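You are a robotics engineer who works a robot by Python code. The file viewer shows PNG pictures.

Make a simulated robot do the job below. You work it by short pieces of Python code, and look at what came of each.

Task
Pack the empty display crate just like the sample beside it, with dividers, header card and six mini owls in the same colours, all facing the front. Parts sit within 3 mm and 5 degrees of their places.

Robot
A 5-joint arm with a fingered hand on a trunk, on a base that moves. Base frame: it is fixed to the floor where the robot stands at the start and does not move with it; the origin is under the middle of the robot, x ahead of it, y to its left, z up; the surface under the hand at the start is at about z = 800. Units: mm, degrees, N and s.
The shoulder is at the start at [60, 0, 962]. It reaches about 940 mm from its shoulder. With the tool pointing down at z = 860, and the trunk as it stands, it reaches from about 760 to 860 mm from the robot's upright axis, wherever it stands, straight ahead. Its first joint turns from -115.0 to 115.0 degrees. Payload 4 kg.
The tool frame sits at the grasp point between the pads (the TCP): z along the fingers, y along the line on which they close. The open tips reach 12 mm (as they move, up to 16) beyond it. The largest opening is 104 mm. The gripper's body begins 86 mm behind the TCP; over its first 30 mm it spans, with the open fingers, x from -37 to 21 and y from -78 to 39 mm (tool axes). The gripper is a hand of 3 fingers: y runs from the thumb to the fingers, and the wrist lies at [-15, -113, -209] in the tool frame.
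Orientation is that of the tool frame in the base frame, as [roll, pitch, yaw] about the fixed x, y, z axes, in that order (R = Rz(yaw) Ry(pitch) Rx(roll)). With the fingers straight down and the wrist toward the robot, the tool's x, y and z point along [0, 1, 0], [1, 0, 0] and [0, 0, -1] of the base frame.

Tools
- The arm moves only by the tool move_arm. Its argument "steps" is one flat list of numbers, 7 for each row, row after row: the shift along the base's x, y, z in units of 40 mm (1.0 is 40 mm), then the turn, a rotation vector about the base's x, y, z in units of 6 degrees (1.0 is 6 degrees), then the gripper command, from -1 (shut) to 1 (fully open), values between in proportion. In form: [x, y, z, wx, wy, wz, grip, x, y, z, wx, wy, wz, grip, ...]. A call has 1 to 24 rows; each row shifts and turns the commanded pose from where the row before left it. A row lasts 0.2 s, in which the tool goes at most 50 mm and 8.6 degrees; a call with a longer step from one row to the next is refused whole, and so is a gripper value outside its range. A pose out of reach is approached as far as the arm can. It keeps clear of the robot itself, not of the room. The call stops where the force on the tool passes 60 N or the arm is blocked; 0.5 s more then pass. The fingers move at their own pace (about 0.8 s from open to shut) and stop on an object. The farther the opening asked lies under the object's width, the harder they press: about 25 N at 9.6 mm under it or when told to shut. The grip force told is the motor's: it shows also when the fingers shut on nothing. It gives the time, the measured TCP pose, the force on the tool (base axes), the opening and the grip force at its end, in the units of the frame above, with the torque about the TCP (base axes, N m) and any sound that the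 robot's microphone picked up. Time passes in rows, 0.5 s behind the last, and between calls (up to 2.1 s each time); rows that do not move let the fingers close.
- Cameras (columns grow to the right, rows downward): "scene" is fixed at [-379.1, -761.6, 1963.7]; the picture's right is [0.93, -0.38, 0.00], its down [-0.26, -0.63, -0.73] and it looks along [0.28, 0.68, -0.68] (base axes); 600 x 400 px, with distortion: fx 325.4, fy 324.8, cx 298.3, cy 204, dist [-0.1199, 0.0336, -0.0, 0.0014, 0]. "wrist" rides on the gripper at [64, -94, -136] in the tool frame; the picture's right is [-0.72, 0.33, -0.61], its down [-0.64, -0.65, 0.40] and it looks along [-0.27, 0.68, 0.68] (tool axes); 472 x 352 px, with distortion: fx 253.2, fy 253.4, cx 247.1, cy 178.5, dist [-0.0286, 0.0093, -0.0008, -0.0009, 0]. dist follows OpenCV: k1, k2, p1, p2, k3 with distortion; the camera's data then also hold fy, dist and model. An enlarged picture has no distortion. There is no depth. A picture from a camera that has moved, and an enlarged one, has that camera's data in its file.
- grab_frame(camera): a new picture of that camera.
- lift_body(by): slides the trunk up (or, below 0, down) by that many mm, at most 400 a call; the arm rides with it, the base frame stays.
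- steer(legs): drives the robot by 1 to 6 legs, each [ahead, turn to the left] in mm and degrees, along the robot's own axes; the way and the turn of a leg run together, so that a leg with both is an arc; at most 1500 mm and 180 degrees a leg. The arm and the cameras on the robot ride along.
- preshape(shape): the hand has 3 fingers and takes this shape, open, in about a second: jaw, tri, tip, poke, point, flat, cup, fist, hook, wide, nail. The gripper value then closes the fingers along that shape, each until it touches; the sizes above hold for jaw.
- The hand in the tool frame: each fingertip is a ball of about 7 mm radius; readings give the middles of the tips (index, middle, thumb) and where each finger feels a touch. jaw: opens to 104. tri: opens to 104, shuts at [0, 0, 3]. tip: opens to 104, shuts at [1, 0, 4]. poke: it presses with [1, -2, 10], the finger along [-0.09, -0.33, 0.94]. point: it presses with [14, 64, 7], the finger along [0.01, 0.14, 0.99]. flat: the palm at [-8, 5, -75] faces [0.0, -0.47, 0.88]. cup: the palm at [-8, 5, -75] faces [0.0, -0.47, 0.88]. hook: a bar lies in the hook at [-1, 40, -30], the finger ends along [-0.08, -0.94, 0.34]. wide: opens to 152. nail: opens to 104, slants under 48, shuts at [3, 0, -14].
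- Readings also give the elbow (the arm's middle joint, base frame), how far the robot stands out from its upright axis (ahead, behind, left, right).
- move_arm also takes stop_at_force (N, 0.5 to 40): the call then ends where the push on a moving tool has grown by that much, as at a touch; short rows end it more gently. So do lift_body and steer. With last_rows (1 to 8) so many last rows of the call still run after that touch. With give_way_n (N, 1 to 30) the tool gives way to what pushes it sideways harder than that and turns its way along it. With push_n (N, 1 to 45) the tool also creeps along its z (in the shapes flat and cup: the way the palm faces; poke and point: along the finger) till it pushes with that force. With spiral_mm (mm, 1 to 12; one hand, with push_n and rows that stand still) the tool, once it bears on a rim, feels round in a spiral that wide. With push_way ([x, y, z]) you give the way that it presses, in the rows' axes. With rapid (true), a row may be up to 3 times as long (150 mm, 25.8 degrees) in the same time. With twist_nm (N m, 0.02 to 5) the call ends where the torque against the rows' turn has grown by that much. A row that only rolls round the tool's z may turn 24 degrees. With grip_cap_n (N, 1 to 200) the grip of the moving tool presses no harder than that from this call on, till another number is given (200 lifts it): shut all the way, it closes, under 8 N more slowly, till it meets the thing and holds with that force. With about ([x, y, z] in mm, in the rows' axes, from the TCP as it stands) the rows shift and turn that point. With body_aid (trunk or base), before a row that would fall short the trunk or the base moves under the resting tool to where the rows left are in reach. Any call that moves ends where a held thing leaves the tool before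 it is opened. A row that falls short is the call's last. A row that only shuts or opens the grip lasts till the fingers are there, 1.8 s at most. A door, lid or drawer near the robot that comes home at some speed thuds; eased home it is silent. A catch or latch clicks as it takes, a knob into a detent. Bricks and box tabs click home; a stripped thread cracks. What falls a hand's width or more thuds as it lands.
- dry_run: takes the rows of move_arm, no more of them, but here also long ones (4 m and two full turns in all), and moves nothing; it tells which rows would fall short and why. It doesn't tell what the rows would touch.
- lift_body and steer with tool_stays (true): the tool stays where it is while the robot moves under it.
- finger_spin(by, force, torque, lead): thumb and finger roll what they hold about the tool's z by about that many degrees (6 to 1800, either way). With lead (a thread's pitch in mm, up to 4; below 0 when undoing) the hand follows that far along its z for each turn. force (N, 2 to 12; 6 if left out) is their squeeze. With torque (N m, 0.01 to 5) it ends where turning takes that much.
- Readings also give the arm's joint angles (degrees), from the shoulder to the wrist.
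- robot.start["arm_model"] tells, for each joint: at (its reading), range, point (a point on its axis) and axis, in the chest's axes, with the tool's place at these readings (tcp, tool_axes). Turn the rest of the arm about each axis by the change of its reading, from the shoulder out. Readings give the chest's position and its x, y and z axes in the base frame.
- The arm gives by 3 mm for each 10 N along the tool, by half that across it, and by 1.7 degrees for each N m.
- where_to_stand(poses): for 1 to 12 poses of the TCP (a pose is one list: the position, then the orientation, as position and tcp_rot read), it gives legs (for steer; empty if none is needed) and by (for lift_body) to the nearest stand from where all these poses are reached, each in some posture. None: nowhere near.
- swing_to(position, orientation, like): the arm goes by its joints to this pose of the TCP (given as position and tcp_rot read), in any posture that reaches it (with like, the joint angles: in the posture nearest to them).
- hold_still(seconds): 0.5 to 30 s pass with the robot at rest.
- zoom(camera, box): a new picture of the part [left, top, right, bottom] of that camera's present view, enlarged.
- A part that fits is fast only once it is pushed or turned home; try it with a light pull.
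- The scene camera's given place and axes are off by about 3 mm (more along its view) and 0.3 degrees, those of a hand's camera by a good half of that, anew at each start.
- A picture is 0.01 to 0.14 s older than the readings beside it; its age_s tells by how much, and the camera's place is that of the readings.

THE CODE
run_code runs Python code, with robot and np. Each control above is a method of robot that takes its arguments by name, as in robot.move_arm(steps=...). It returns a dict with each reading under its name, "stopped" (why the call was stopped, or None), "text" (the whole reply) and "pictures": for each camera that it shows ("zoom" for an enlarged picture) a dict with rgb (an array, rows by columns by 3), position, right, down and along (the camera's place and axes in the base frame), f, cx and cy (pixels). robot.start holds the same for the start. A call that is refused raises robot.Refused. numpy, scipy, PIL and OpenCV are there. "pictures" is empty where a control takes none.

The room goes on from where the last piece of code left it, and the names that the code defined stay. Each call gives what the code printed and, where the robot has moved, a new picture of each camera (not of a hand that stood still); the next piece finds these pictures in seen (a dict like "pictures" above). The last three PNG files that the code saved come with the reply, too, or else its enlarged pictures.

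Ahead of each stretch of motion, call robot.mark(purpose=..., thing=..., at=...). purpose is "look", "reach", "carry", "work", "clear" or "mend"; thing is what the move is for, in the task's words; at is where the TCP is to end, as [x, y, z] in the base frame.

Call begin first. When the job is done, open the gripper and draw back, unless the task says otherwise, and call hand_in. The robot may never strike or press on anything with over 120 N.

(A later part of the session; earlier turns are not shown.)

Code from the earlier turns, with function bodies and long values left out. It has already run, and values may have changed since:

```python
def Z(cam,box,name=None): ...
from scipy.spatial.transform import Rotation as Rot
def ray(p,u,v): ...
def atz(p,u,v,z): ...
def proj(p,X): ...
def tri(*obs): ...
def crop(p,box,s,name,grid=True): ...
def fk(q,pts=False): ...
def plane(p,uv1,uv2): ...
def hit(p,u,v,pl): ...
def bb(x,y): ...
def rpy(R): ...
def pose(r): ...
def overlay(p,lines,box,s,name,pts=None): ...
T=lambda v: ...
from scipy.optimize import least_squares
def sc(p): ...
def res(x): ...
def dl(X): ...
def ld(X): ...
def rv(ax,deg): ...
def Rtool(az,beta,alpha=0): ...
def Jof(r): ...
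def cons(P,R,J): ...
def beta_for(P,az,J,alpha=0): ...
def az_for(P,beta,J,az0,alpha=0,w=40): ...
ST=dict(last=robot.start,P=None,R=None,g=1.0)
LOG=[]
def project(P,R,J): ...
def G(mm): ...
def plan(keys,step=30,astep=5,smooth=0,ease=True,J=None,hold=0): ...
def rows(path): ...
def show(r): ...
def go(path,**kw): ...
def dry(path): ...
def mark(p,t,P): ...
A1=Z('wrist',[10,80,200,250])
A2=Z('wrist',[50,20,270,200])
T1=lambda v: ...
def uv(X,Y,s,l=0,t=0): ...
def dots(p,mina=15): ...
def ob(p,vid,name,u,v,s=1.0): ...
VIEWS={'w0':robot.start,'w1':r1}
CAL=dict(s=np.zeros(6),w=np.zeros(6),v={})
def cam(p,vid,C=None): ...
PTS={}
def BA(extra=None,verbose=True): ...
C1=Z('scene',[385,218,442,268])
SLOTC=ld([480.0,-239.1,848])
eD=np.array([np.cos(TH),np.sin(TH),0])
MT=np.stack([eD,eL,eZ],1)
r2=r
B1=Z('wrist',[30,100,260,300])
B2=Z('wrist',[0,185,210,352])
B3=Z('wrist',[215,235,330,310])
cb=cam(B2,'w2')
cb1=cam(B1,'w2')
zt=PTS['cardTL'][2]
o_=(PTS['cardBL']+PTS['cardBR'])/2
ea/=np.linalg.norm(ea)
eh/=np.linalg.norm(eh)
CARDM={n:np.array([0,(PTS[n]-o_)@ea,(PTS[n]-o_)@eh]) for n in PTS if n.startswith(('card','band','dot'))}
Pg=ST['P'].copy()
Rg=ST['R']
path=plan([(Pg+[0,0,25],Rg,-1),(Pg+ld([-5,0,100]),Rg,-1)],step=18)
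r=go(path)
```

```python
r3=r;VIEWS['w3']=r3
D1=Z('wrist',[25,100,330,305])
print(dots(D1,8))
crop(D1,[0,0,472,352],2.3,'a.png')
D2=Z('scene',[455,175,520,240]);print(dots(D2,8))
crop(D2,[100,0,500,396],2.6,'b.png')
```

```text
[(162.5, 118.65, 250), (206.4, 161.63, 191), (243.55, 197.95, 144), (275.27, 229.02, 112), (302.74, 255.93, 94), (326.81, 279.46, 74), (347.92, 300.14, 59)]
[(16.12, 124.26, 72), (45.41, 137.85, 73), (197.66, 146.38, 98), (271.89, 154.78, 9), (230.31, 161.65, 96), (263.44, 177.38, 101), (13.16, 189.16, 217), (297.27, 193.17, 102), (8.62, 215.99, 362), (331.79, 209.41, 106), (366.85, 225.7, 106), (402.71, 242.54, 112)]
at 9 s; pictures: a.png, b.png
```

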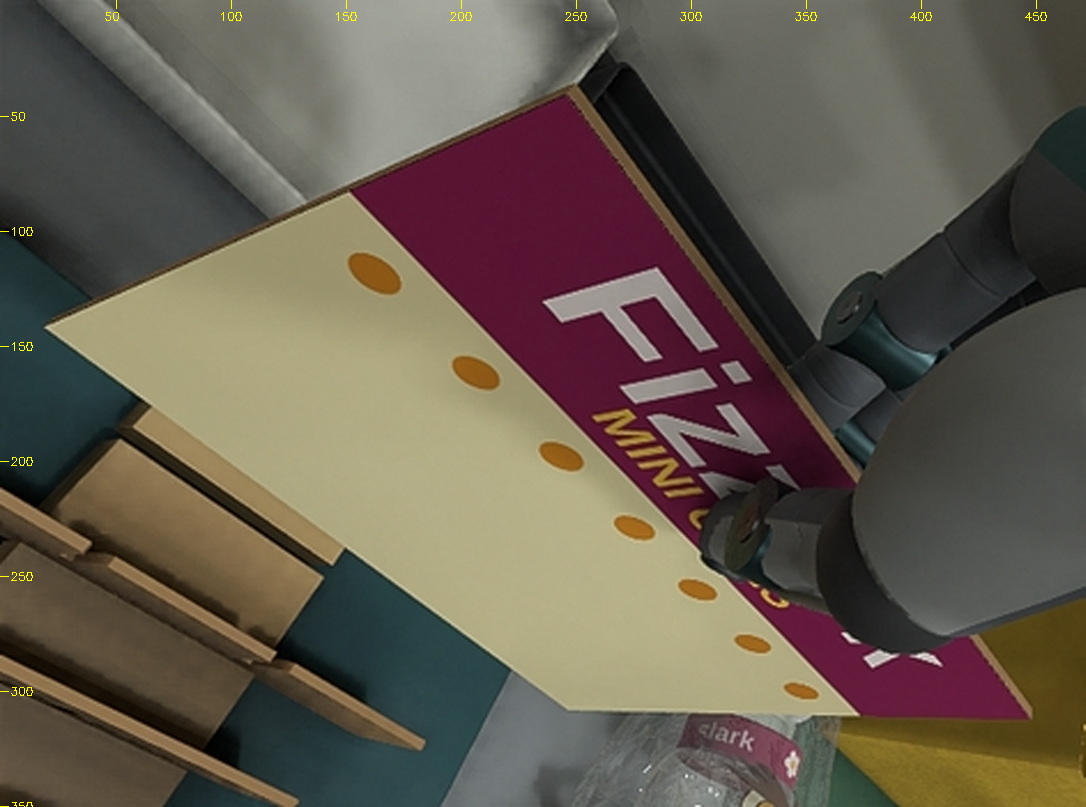

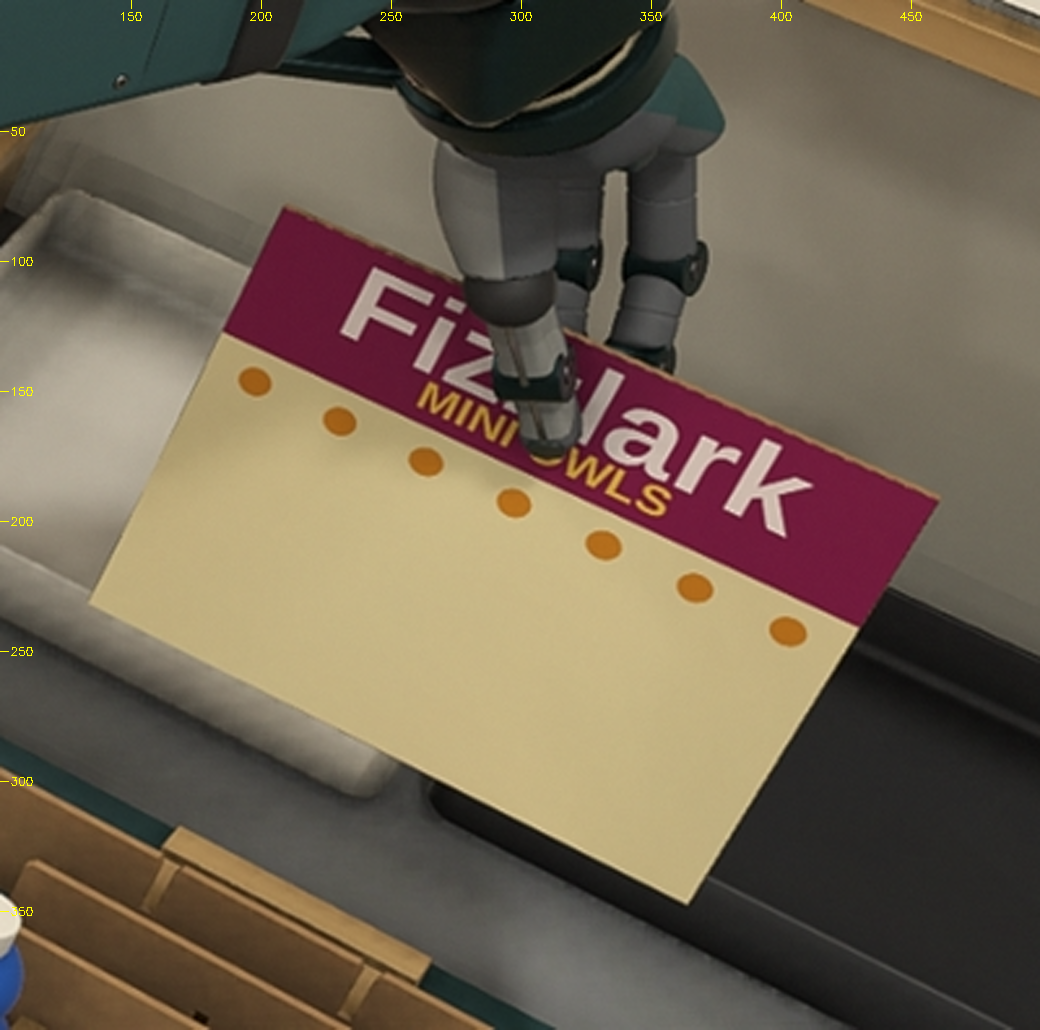

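```python
CARDM={'dot%d'%i:np.array([0,75-25.*i,93.1]) for i in range(7)}
CARDM.update(cardBL=[0,89,0],cardBR=[0,-89,0],cardTL=[0,89,149],cardTR=[0,-89,149],bandL=[0,89,103.1],bandR=[0,-89,103.1])
def fitpose(M,obs,X0,R0_=None):
    R0_=MT if R0_ is None else R0_
    def f(x):
        R=Rot.from_rotvec(x[:3]).as_matrix()@R0_
        return np.concatenate([(proj(c,R@np.array(M[n],float)+x[3:])[0]-[u,v])/s for c,n,u,v,s in obs])
    s=least_squares(f,np.r_[0,0,0,X0]);R=Rot.from_rotvec(s.x[:3]).as_matrix()@R0_
    print('rms',np.sqrt(np.mean(s.fun**2)).round(2),'pos',dl(s.x[3:]),'rot about D,L,z',np.degrees(dl(s.x[:3])).round(2).tolist())
    return s.x[3:],R
cw=cam(D1,'w3');cs=cam(D2,'s')
ow=[(cw,'dot%d'%i,d[0],d[1],.4) for i,d in enumerate(dots(D1,8))]+[(cw,n,*uv(*q,2.3),1) for n,q in dict(cardBL=(45,327),cardBR=(568,710),cardTL=(568,95),cardTR=(1030,718),bandL=(348,191),bandR=(861,716)).items()]
os_=[(cs,'dot%d'%i,*d,.4) for i,d in enumerate([(197.66,146.38),(230.31,161.65),(263.44,177.38),(297.27,193.17),(331.79,209.41),(366.85,225.7),(402.71,242.54)])]+[(cs,n,*uv(*q,2.6,100),1) for n,q in dict(cardBL=(89,603),cardBR=(688,905),cardTL=(283,208),cardTR=(938,501),bandL=(222,332),bandR=(859,629)).items()]
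X0=ld([685,-427,912])
fitpose(CARDM,ow,X0);fitpose(CARDM,os_,X0);Xc,Rc=fitpose(CARDM,ow+os_,X0)
P_,R_=pose(r3);Xin=R_.T@(Xc-P_);Rin=R_.T@Rc;print(Xin,np.round(Rin,3).tolist())
def place_pose(Xo,Ro,Xin,Rin):
    R=Ro@Rin.T;return Xo-R@Xin,R
Pt,Rt=place_pose(SLOTC+ld([-1.1,0,0]),MT,Xin,Rin)
J0=Jof(r3);print(dl(Pt),'constraint',np.degrees(cons(Pt,Rt,J0)),np.degrees(dl(Rot.from_matrix(project(Pt,Rt,J0)@Rt.T).as_rotvec())))
```

```text
rms 0.39 pos [ 669.5 -429.1  915.5] rot about D,L,z [-0.62, 5.9, -0.59]
rms 0.39 pos [ 672.2 -429.   913.1] rot about D,L,z [-0.97, 6.22, -0.85]
rms 0.65 pos [ 669.4 -428.9  915.6] rot about D,L,z [-0.63, 5.83, -0.57]
[ 42.7 -12.5 115.8] [[0.098, 0.931, -0.353], [0.994, -0.076, 0.076], [0.044, -0.358, -0.933]]
[ 485.6 -231.2  972. ] constraint -2.354338090760833 [ 1.  -0.5  1.1]
at 9 s; pictures: none, as the robot has not moved
```

```python
def Jafter(r,ahead,turn):
    x,y,h=r['robot x, y, heading'];c=np.array(r['chest position']);h=np.radians(h);t=np.radians(turn)
    ch=ahead*np.sinc(t/2/np.pi);c=c+ch*np.array([np.cos(h+t/2),np.sin(h+t/2),0])
    return c+60*np.array([np.cos(h+t),np.sin(h+t),0])
for t in (0,10,20,30,40,50,60):
    J=Jafter(r3,0,t)
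    P1=ld([651,-428,846]);P2=ld([412.2,-232.9,850])
    print(t,dl(J),round(np.degrees(cons(Pt,Rt,J)),2),'long beta pick/place',round(beta_for(P1,0,J),1),round(beta_for(P2,0,J),1))
print(r3['robot x, y, heading'],r3['chest position'],r3['stands out'])
```

```text
0 [ 55.3 -23.1 962.8] -2.35 long beta pick/place 29.5 24.8
10 [ 58.4 -13.1 962.8] -1.1 long beta pick/place 30.4 26.2
20 [ 59.8  -2.7 962.8] 0.09 long beta pick/place 31.3 27.6
30 [ 59.4   7.7 962.8] 1.16 long beta pick/place 32.1 28.8
40 [ 57.1  17.9 962.8] 2.06 long beta pick/place 32.8 29.9
50 [ 53.1  27.6 962.8] 2.78 long beta pick/place 33.3 30.7
60 [ 47.5  36.4 962.8] 3.28 long beta pick/place 33.7 31.3
[-1.3, -1.1, -0.1] [-0.1, -0.1, 962.8] [844.0, 286.0, 326.0, 326.0]
at 9 s; pictures: none, as the robot has not moved
```

```python
Gb=Z('scene',[240,260,420,400]);crop(Gb,[0,0,600,396],1.8,'a.png')
cg=cam(Gb,'s')
lines=[np.array([[R*np.cos(t),R*np.sin(t),z_] for t in np.linspace(0,2*np.pi,80)]) for R,z_ in ((286,20),(286,150))]
lines+=[(ld([[320,200,z_],[320,-750,z_]]),(255,0,255)) for z_ in (150,400)]
overlay(cg,lines,[0,0,600,396],1.8,'b.png')
```

```text
at 9 s; pictures: a.png, b.png
```

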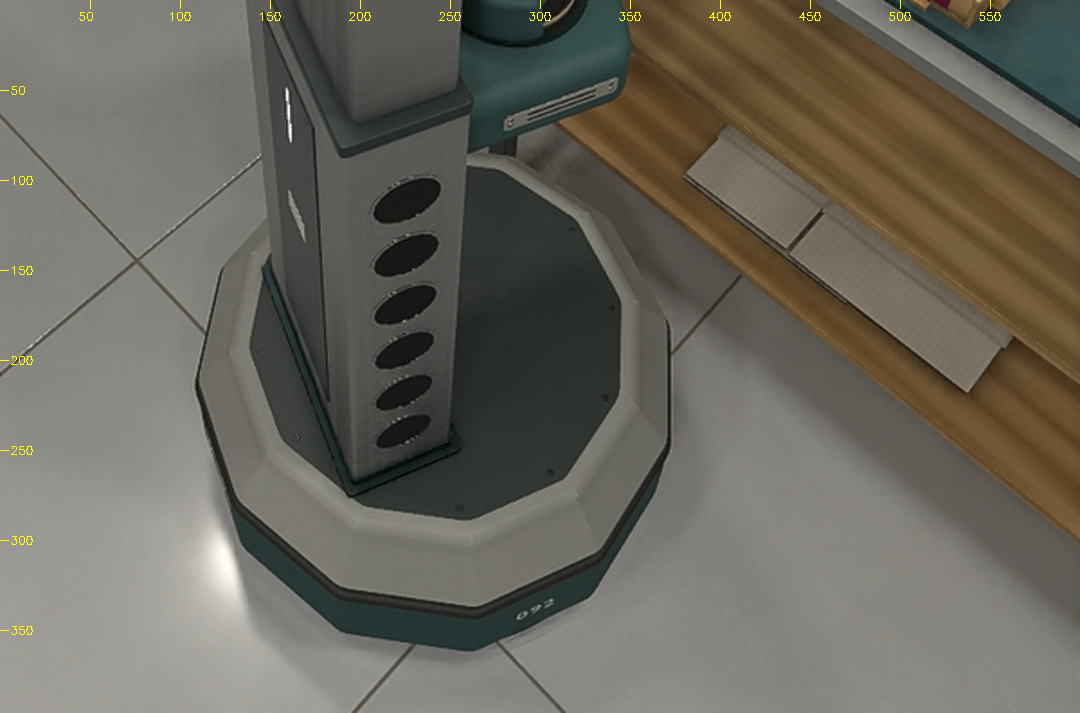

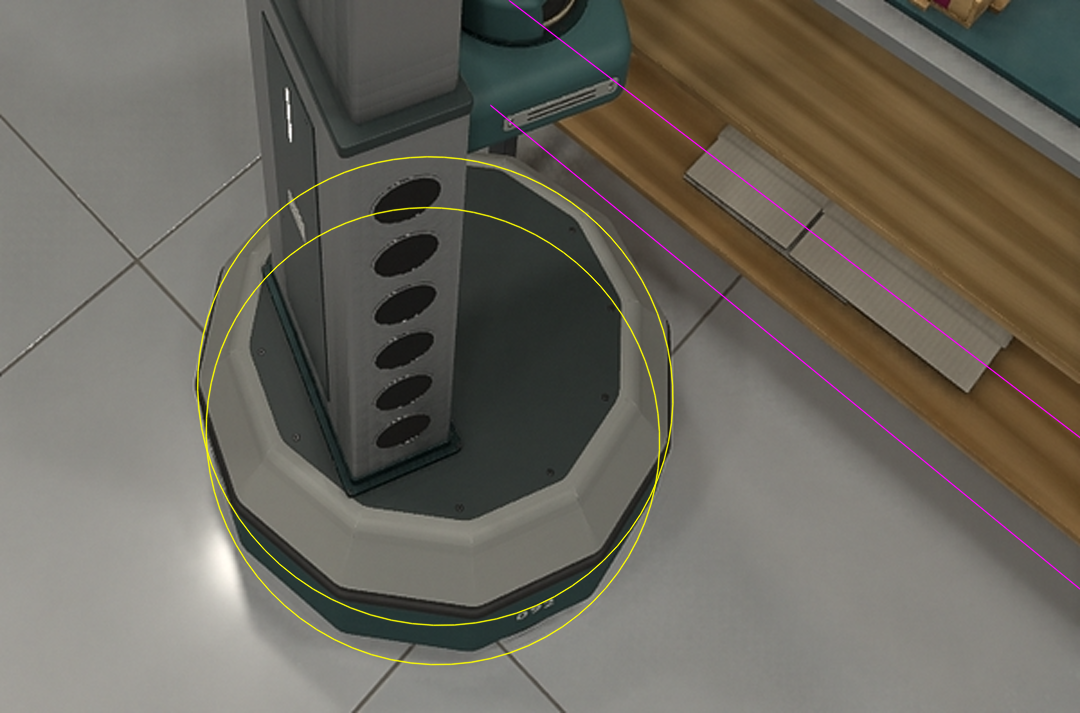

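```python
def after(r):
    ST['last']=r;LOG.append(r);show(r);ST['P'],ST['R']=pose(r);print('   base',r['robot x, y, heading'],'J',dl(Jof(r)),'chest',r['chest position'])
mark('carry','header card',SLOTC+[0,0,94])
r=robot.steer(legs=[[0,19]],tool_stays=True);after(r)
J0=Jof(r);print(np.degrees(cons(Pt,Rt,J0)))
Pa=Pt+[0,0,14]
path=plan([(ld([600,-415,1044]),ST['R'],-1),(ld([510,-385,1044]),Rt,-1),(ld([488,-270,1022]),Rt,-1),(Pa+[0,0,14],Rt,-1),(Pa,Rt,-1)],step=28,smooth=.8)
for p in path:
    X=p[0]+p[1]@Xin;print(dl(p[0]),dl(X+p[1]@Rin@[0,89,0]),dl(X+p[1]@Rin@[0,-89,0]))
dry(path)
```

```text
t 11.4 stop: None DLz [ 687.7 -424.8 1039.2] az -5.3 beta 22.2 alpha -1.8 F [ 0.9 -0.3 -1.1] Tq [-0.03, -0.03, 0.02] w 0.1 gf 20.3
   err [ 0.7  2.4 -0.8] [-0.3  0.2 -0.4] tips [[4.0, 4.2, 5.2], [-10.2, 4.1, 4.0], [-0.7, -8.9, 2.3]] q [21.6, 49.1, 0.0, 32.9, 0.0, 57.3, -35.3]
   > touch: [[3.9, -1.9, 3.9], [-10.7, -0.2, 2.9], [0.0, -3.8, 3.0]]
   > cut short: leg 1
   base [-1.2, -1.4, 11.1] J [ 58.7 -11.9 962.8] chest [-0.1, -0.1, 962.8]
-0.9488905619802988
[ 673.9 -423.3 1040. ] [ 658.7 -337.3  915.2] [ 655.5 -515.2  918.9]
[ 646.4 -420.2 1041.5] [ 631.1 -334.9  916.2] [ 626.7 -512.8  921.1]
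[ 618.8 -417.  1042.9] [ 603.6 -332.5  917.2] [ 597.8 -510.3  923.3]
[ 591.8 -411.6 1043.8] [ 577.6 -328.1  917.4] [ 570.1 -505.7  925. ]
[ 565.3 -403.4 1044. ] [ 554.6 -321.2  916.3] [ 544.3 -498.6  925.9]
[ 538.9 -394.6 1044. ] [ 531.7 -313.7  915.2] [ 518.5 -490.9  926.7]
[ 516.6 -382.5 1043. ] [ 512.9 -302.6  913.5] [ 497.2 -479.4  926.1]
[ 505.4 -360.8 1039.4] [ 502.3 -280.4  910.1] [ 487.8 -457.4  921.8]
[ 500.2 -334.  1034.2] [ 497.6 -252.2  905.8] [ 485.7 -429.6  915.5]
[ 495.1 -307.2 1029.1] [ 492.6 -223.9  901.7] [ 483.7 -401.6  909. ]
[ 490.3 -280.6 1023.3] [ 487.8 -195.6  897. ] [ 482.1 -373.5  901.8]
[ 487.2 -255.3 1013.4] [ 484.4 -168.4  888.4] [ 482.1 -346.3  890.4]
[ 485.8 -234.6  997.9] [ 482.4 -145.8  874.3] [ 483.3 -323.8  873.5]
[ 485.6 -231.2  986. ] [ 482.1 -142.1  862.6] [ 483.5 -320.1  861.4]
every row is in reach
fingertips at the last pose, as now bent (base frame): [[540.0, -25.0, 982.0], [545.0, -37.0, 987.0], [530.0, -33.0, 985.0]]
at 11 s; pictures: scene, wrist
```

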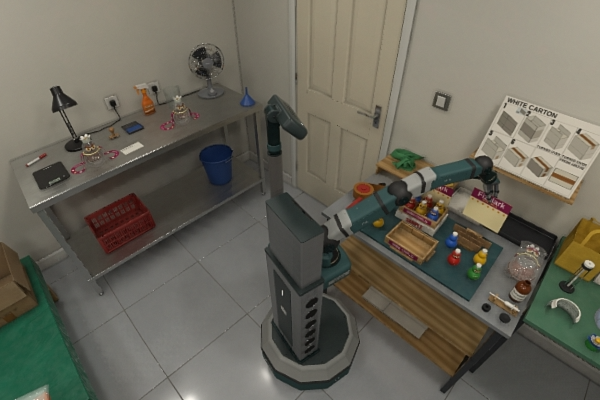

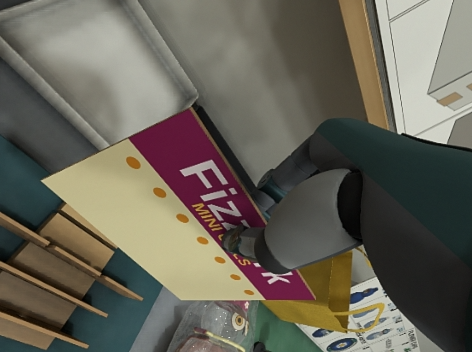

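```python
from scipy.ndimage import map_coordinates,gaussian_filter
def edge_pts(c,A,B,n=14,w=6,t0=.08,t1=.92,fn=None,sign=0):
    "find image edge near the 3D segment A-B; returns (t, u, v)"
    if 'sm' not in c: c['sm']=gaussian_filter(c['rgb'].astype(float),(.7,.7,0))
    im=c['sm'];out=[];Hh,Ww=im.shape[:2]
    for t in np.linspace(t0,t1,n):
        q=proj(c,[A+(B-A)*t,A+(B-A)*(t+.01)]);d=q[1]-q[0];d/=np.linalg.norm(d);nn=np.array([-d[1],d[0]])
        if not(w+3<q[0,0]<Ww-w-3 and w+3<q[0,1]<Hh-w-3): continue
        s=np.arange(-w,w+.01,.25)
        prof=np.mean([np.stack([map_coordinates(im[...,k],[q[0,1]+s*nn[1]+j*d[1],q[0,0]+s*nn[0]+j*d[0]],order=1) for k in range(3)],1) for j in(-2,-1,0,1,2)],0)
        if fn is not None: prof=fn(prof)[:,None]
        gr=gaussian_filter(np.gradient(prof,axis=0),(2,0))
        g=np.linalg.norm(gr,axis=1) if sign==0 else sign*gr.sum(1)
        i=int(np.argmax(g))
        if i in(0,len(s)-1) or g[i]<.5: continue
        off=s[i]+.25*.5*(g[i-1]-g[i+1])/(g[i-1]-2*g[i]+g[i+1]-1e-9)
        out.append(q[0]+off*nn)
    return out
def line_res(c,A,B,pts):
    q=proj(c,[A,B]);d=q[1]-q[0];d/=np.linalg.norm(d);return (np.array(pts)-q[0])@np.array([-d[1],d[0]])
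def fit_card(views,X,R):
    "views: list of (cam, kind)"
    M={k:np.array(v,float) for k,v in CARDM.items()}
    for it,w in enumerate((16,6,3)):
        E=[];Dd=[]
        for c in views:
            ds=dots(c,8)
            for i in range(7):
                q=proj(c,R@M['dot%d'%i]+X)[0]
                if ds:
                    j=int(np.argmin([np.hypot(d[0]-q[0],d[1]-q[1]) for d in ds]))
                    if np.hypot(ds[j][0]-q[0],ds[j][1]-q[1])<(w+4): Dd.append((c,i,ds[j][:2]))
            for a_,b_ in (('cardBL','cardBR'),('cardBL','bandL'),('cardBR','bandR'),('bandL','bandR')):
                pts=edge_pts(c,R@M[a_]+X,R@M[b_]+X,n=12,w=w)
                if pts: E.append((c,a_,b_,pts))
        def f(x):
            Rr=Rot.from_rotvec(x[:3]*.01).as_matrix()@R;Xx=X+x[3:]
            return np.concatenate([(proj(c,Rr@M['dot%d'%i]+Xx)[0]-d)/.4 for c,i,d in Dd]+[line_res(c,Rr@M[a_]+Xx,Rr@M[b_]+Xx,p)/.7 for c,a_,b_,p in E])
        s=least_squares(f,np.zeros(6),loss='cauchy',f_scale=max(1.5,w/2));R=Rot.from_rotvec(s.x[:3]*.01).as_matrix()@R;X=X+s.x[3:]
    print('med',np.median(np.abs(s.fun)).round(2),len(Dd),'pos',dl(X),'rot about D,L,z',np.degrees(dl(Rot.from_matrix(R@MT.T).as_rotvec())).round(2).tolist())
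    return X,R
def card_lines(X,R): return [np.array([R@np.array(CARDM[k],float)+X for k in('cardBL','cardBR','cardTR','cardTL','cardBL')])]
r4=r
D1=Z('wrist',[25,100,330,310]);D2=Z('scene',[455,175,520,240]);cw=cam(D1,'x');cs=cam(D2,'s')
P_,R_=pose(r4)
Xc,Rc=fit_card([cw],P_+R_@Xin,R_@Rin);fit_card([cs],Xc,Rc)
overlay(cw,card_lines(Xc,Rc),[0,0,472,352],2.3,'a.png')
Xin=R_.T@(Xc-P_);Rin=R_.T@Rc;print(Xin,np.round(Rin,3).tolist())
Pt,Rt=place_pose(SLOTC+ld([-1.1,0,0]),MT,Xin,Rin)
print(dl(Pt),'constraint',np.degrees(cons(Pt,Rt,J0)),np.degrees(dl(Rot.from_matrix(project(Pt,Rt,J0)@Rt.T).as_rotvec())))
```

```text
med 0.18 7 pos [ 666.8 -430.   916.5] rot about D,L,z [-1.37, 8.18, -4.94]
med 0.24 7 pos [ 664.  -430.1  917. ] rot about D,L,z [-1.91, 9.15, -5.5]
[ 40.  -16.5 116.8] [[0.045, 0.937, -0.347], [0.994, -0.007, 0.11], [0.101, -0.35, -0.931]]
[ 485.2 -228.7  972.5] constraint 4.105855093050522 [-1.6  0.9 -2. ]
at 11 s; pictures: a.png
```

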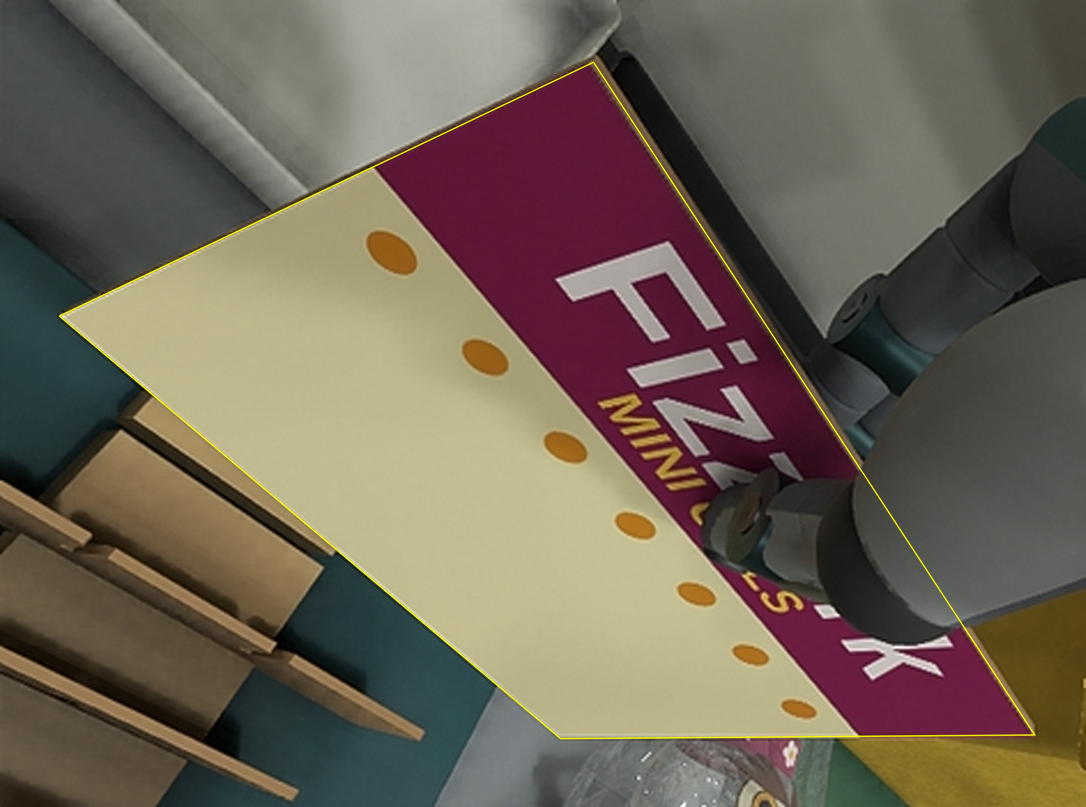

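```python
def place_w(Xo,Ro,Xin,Rin,J,w=(1,1,1)):
    "tool pose that puts the object's origin at Xo; the 5-joint residual is spread over turns about D, L, z with freedoms w"
    w=np.array(w,float)
    def mk(e): return place_pose(Xo,Rot.from_rotvec(np.radians(ld(e))).as_matrix()@Ro,Xin,Rin)
    e=np.zeros(3)
    for _ in range(12):
        c=cons(*mk(e),J);g=np.array([(cons(*mk(e+.01*np.eye(3)[i]),J)-c)/.01 for i in range(3)])
        e=w**2*g*((g@e-c)/(g@(w**2*g)))
    print('   residual about D,L,z',e.round(2).tolist());return mk(e)
Pt,Rt=place_w(SLOTC+ld([-1.1,0,14]),MT,Xin,Rin,J0,(1,3.5,.5))
path=plan([(ld([600,-415,1046]),ST['R'],-1),(ld([515,-385,1046]),Rt,-1),(ld([496,-275,1026]),Rt,-1),(Pt+[0,0,14],Rt,-1),(Pt,Rt,-1)],step=26,smooth=.8)
for p in path:
    X=p[0]+p[1]@Xin;print(dl(p[0]),dl(X+p[1]@Rin@[0,89,0]),dl(X+p[1]@Rin@[0,-89,0]))
mark('carry','header card',Pt-[0,0,46])
r=go(path)
```

```text
residual about D,L,z [-0.8, 4.85, -0.16]
[ 674.9 -423.4 1040.2] [ 661.5 -340.2  914.7] [ 646.2 -517.4  920.4]
[ 649.4 -420.5 1042.2] [ 636.  -338.   916.2] [ 619.5 -515.1  923.1]
[ 623.9 -417.7 1044.2] [ 610.4 -335.9  917.7] [ 592.7 -512.8  925.9]
[ 598.6 -413.3 1045.6] [ 585.1 -332.3  918.7] [ 566.4 -509.   928.1]
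[ 574.1 -405.9 1046. ] [ 560.4 -326.8  917.9] [ 542.1 -503.4  929.9]
[ 549.8 -397.3 1046. ] [ 535.8 -320.   916.8] [ 517.9 -496.5  931.3]
[ 526.9 -387.6 1045.7] [ 512.4 -311.9  915.6] [ 495.  -488.3  932.3]
[ 513.2 -370.2 1043.3] [ 498.8 -294.8  913.1] [ 482.6 -471.3  929.8]
[ 508.2 -345.8 1038.9] [ 494.4 -269.4  909.2] [ 480.2 -446.2  924.2]
[ 503.9 -320.8 1034.3] [ 490.6 -243.2  905.3] [ 478.7 -420.4  918.3]
[ 499.6 -295.8 1029.8] [ 486.7 -216.9  901.5] [ 477.4 -394.3  912.2]
[ 496.6 -271.6 1022.7] [ 483.9 -191.1  895.3] [ 477.4 -368.8  903.5]
[ 495.9 -248.6 1011.6] [ 483.  -166.4  885.3] [ 479.6 -344.3  890.7]
[ 495.8 -229.8  997. ] [ 482.7 -146.   871.8] [ 481.9 -324.   874.7]
[ 495.8 -227.   985.7] [ 482.6 -143.   860.8] [ 482.2 -320.9  863.2]
t 14.7 stop: None DLz [ 495.5 -227.7  986.5] az -0.4 beta 21.3 alpha 1.5 F [ 0.3 -0.6 -1. ] Tq [-0.01, 0.02, -0.02] w 0.1 gf 20.0
   err [-0.2 -0.7  0.8] [-0.   0.   0.1] tips [[4.0, 4.2, 5.2], [-10.2, 4.1, 4.0], [0.8, -8.3, 1.2]] q [14.5, -3.6, 0.0, 119.1, 0.0, 21.1, -32.1]
   > touch: [[3.8, 0.2, 4.4], [-10.5, -0.3, 2.8], [-0.5, -2.9, 2.7]]
   > joints allow a turn about the tool's z of: [0.0, 0.0]
at 15 s; pictures: scene, wrist
```

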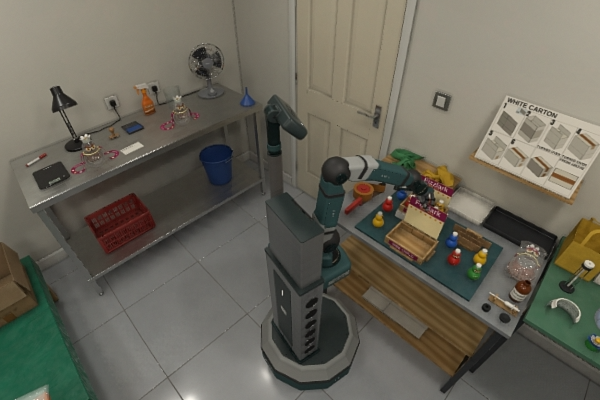

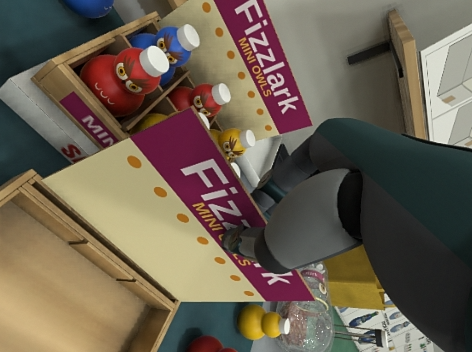

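```python
r5=r;VIEWS['w5']=r5
D1=Z('wrist',[25,100,330,315]);D2=Z('scene',[385,190,450,265]);cw=cam(D1,'x');cs=cam(D2,'s')
P_,R_=pose(r5)
Xc,Rc=fit_card([cw],P_+R_@Xin,R_@Rin);fit_card([cs],Xc,Rc)
E1=Z('wrist',[0,160,105,260]);E2=Z('wrist',[100,255,200,352])
crop(E1,[0,0,472,352],2.3,'a.png');crop(E2,[0,0,472,352],2.3,'b.png');crop(D2,[100,0,500,396],2.6,'c.png')
```

```text
med 0.42 7 pos [ 473.6 -230.4  864.2] rot about D,L,z [-0.26, 8.95, -0.25]
med 0.21 7 pos [ 479.2 -233.1  862.2] rot about D,L,z [-1.52, 5.85, -1.29]
at 15 s; pictures: a.png, b.png, c.png
```

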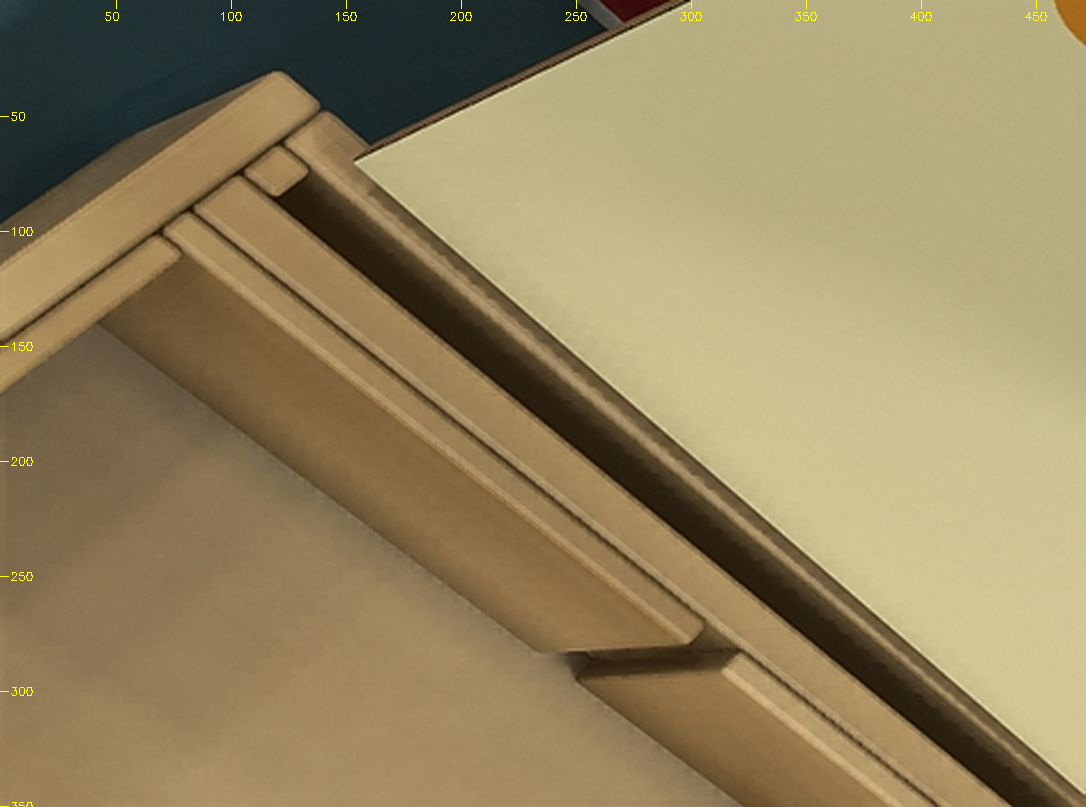

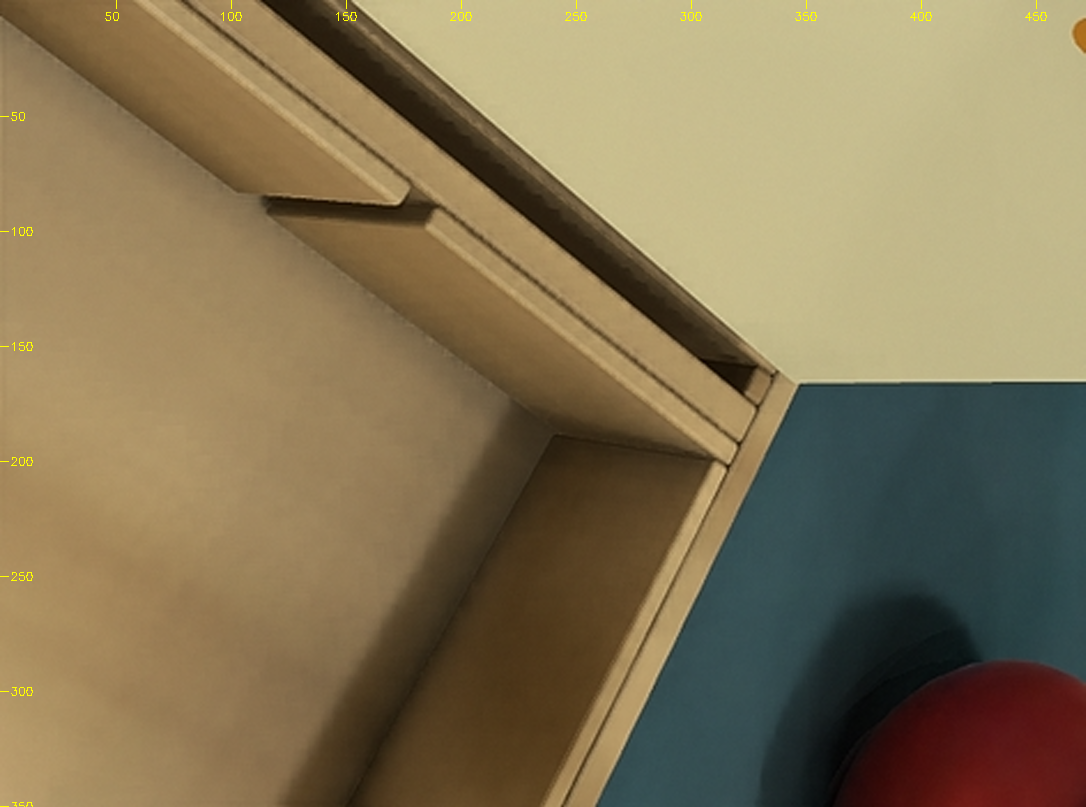

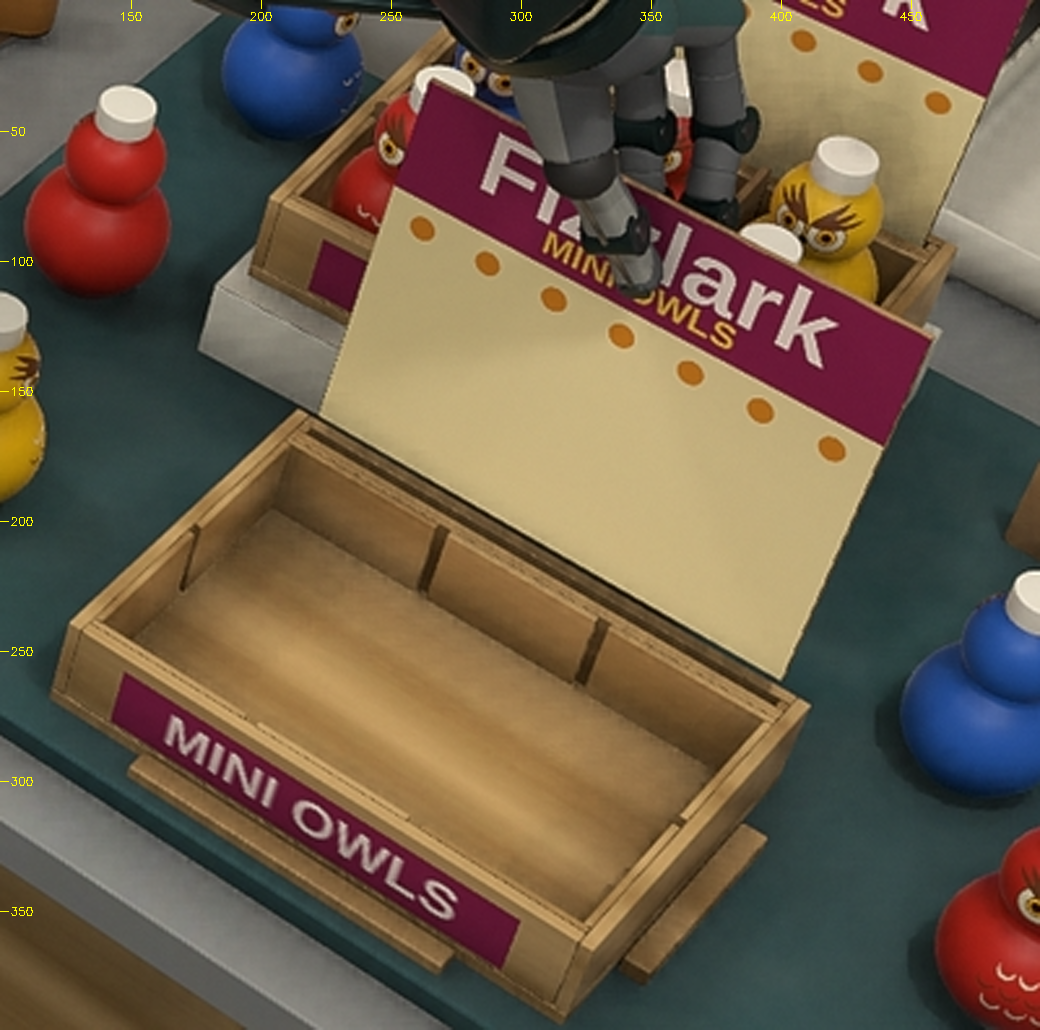

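```python
e1=dict(oBL=(277,70),cLf=(277,195),cLb=(308,172),iBL=(181,256),s1a=(692,644),s1b=(724,672),s1aF=(541,651),s1bF=(578,678))
e2=dict(s2a=(401,205),s2b=(426,226),s2aF=(237,192),s2bF=(266,211),iBR=(714,461),cRf=(744,391),cRb=(757,367))
c1=dict(cLf=(345,22),cLb=(352,16),iBL=(325,40),s1a=(515,150),s1b=(531,158),s1aF=(488,231),s1bF=(504,238),s2a=(726,274),s2b=(743,283),s2aF=(696,354),s2bF=(712,361),iBR=(950,407),cRf=(962,386),cRb=(969,379))
for n,q in e1.items(): ob(E1,'w5','k'+n,*uv(*q,2.3),1.5)
for n,q in e2.items(): ob(E2,'w5','k'+n,*uv(*q,2.3),1.5)
for n,q in c1.items(): ob(C1,'s','k'+n,*uv(*q,2.3,60,20),1.5)
ob(D2,'s','koBL',*uv(302,411,2.6,100),1)
dw=[d for d in dots(D1,30)];ds=dots(D2,8)
def near(ds,q): return min(ds,key=lambda d:np.hypot(d[0]-q[0],d[1]-q[1]))
for i in range(7):
    X=Rc@CARDM['dot%d'%i]+Xc
    ob(D1,'w5','h5dot%d'%i,*near(dw,proj(cw,X)[0])[:2],.4);ob(D2,'s','h5dot%d'%i,*near(ds,proj(cs,X)[0])[:2],.4)
ob(E1,'w5','h5BL',*uv(354,160,2.3),1.2);ob(E2,'w5','h5BR',*uv(798,384,2.3),1.2)
ob(D2,'s','h5BL',*uv(319,413,2.6,100),.8);ob(D2,'s','h5BR',*uv(781,679,2.6,100),.8)
TOP=['koBL','kcLf','kcLb','kiBL','ks1a','ks1b','ks2a','ks2b','kiBR','kcRf','kcRb']
FLO=['ks1aF','ks1bF','ks2aF','ks2bF']
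def extra(C,Pn):
    r=[]
    for grp in (TOP,FLO,['barBL','barBR','barFR','bar3BL','bar3BR','bar4BL','bar4BR'],['capB','capG','capR','capY'],['dot%d'%i for i in range(7)]):
        z=np.array([Pn[n][2] for n in grp]);r+=list((z-z.mean())/.2)
    for n in FLO: r+=list((Pn[n]-Pn[n[:-1]])[:2]/.4)
    r+=list((np.array([np.linalg.norm(Pn['h5BL']-Pn['h5BR']),np.linalg.norm(Pn['h5dot0']-Pn['h5dot6'])])-[np.linalg.norm(Pn['cardBL']-Pn['cardBR']),np.linalg.norm(Pn['dot0']-Pn['dot6'])])/.3)
    return r
BA(extra,False);print(CAL['v'])
for n in PTS:
    if n[0] in 'kh' or n.startswith(('card','dot0','dot6','mat','cap')): print(n,dl(PTS[n]))
```

```text
cost 16.7 n 335
scene [ 7.6 -0.9 -2.2  1.3 -0.2  2.8] wrist [ 0.6  1.5  1.3 -1.  -0.5  0.7]
{'w0': array([ 0.4, -1.4, -0.3,  0.1, -0. ,  0.1]), 'w1': array([-0.3, -0.4, -0.6,  0. ,  0.1,  0.3]), 'w2': array([-0. , -0. ,  0.6, -0.2,  0.1, -0.4]), 'w5': array([-0.7, -0.6, -0.4,  0. , -0.2, -0.1])}
capB [ 540.1 -372.2  898.7]
capG [ 443.7 -527.1  898.7]
capR [ 454.7 -427.5  898.7]
capY [ 539.5 -514.2  898.7]
cardTL [ 689.6 -338.4  963.7]
cardTR [ 690.1 -516.2  963. ]
dot0 [ 687.7 -352.4  907.6]
dot6 [ 687.8 -501.9  907.6]
matBR [ 714.5 -571.8  812.2]
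cardBL [ 683.7 -338.6  815.2]
cardBR [ 684.3 -516.3  813.4]
h5BL [ 481.7 -143.6  860.7]
h5BR [ 478.7 -321.2  864.5]
h5dot0 [ 489.6 -155.8  953.9]
h5dot1 [ 489.2 -180.7  954.4]
h5dot2 [ 488.8 -205.7  954.8]
h5dot3 [ 488.5 -230.6  955.2]
h5dot4 [ 487.9 -255.4  955.9]
h5dot5 [ 487.5 -280.4  956.4]
h5dot6 [ 487.1 -305.2  957.1]
kcLb [ 481.  -142.9  853.4]
kcLf [ 477.7 -142.8  853.4]
kcRb [ 480.9 -323.2  853.4]
kcRf [ 477.5 -323.   853.4]
kiBL [ 468.7 -142.2  853.4]
kiBR [ 468.6 -324.   853.3]
koBL [ 486.  -134.5  853.3]
ks1a [ 469.6 -200.1  853.4]
ks1aF [ 469.5 -199.9  820.8]
ks1b [ 469.5 -204.8  853.4]
ks1bF [ 469.6 -204.8  820.8]
ks2a [ 469.4 -261.4  853.4]
ks2aF [ 469.4 -261.2  820.7]
ks2b [ 469.5 -266.   853.4]
ks2bF [ 469.5 -265.9  820.8]
at 15 s; pictures: none, as the robot has not moved
```

```python
SLOTC=ld([479.3,-233.0,853.4])
CARDM.update(cardBL=[0,88.8,0],cardBR=[0,-88.8,0])
def fit3d(M,W):
    M=np.array(M,float);W=np.array(W);Rr,_=Rot.align_vectors(W-W.mean(0),M-M.mean(0));R=Rr.as_matrix();X=W.mean(0)-R@M.mean(0)
    print('pos',dl(X),'rot',np.degrees(dl(Rot.from_matrix(R@MT.T).as_rotvec())).round(2).tolist(),'err',np.abs(M@R.T+X-W).max().round(2));return X,R
Xc,Rc=fit3d([CARDM['dot%d'%i] for i in range(7)]+[CARDM['cardBL'],CARDM['cardBR']]*3,[PTS['h5dot%d'%i] for i in range(7)]+[PTS['h5BL'],PTS['h5BR']]*3)
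# in-hand pose relative to the commanded pose, so that the steady offset cancels
Xin=ST['R'].T@(Xc-ST['P']);Rin=ST['R'].T@Rc
J0=Jof(ST['last'])
Pt,Rt=place_w(SLOTC+ld([-1.1,0,4.5]),rv(eD,-1.5)@MT,Xin,Rin,J0,(.3,3,.05))
print(dl(Pt-ST['P']),np.degrees(dl(Rot.from_matrix(Rt@ST['R'].T).as_rotvec())))
r=go(plan([(Pt,Rt,-1)],step=3,astep=1,ease=False),stop_at_force=3)
E1=Z('wrist',[0,160,105,260]);E2=Z('wrist',[100,255,200,352]);D2=Z('scene',[385,190,450,265])
crop(E1,[0,0,472,352],2.3,'a.png');crop(E2,[0,0,472,352],2.3,'b.png');crop(D2,[100,0,500,396],2.6,'c.png')
```

```text
pos [ 480.2 -232.4  862.6] rot [-1.19, 5.03, -1.03] err 0.27
   residual about D,L,z [-0.13, 6.26, -0.0]
[ 0.5  0.5 -5.1] [-0.4  1.2  1.1]
t 15.6 stop: None DLz [ 495.6 -225.   980.4] az 0.7 beta 21.9 alpha 0.1 F [ 0.1 -0.2 -0.1] Tq [0.01, 0.04, 0.0] w 0.1 gf 19.7
   err [-0.7  1.4 -0.2] [-0.3  0.2  0.1] tips [[4.0, 4.2, 5.2], [-10.2, 4.1, 4.0], [0.8, -8.3, 1.2]] q [14.2, -2.7, 0.0, 118.8, 0.0, 21.7, -33.5]
   > touch: [[3.8, 0.3, 4.3], [-10.1, -0.1, 3.6], [0.0, -2.4, 3.0]]
   > joints allow a turn about the tool's z of: [0.0, 0.0]
at 16 s; pictures: scene, wrist, a.png, b.png, c.png
```

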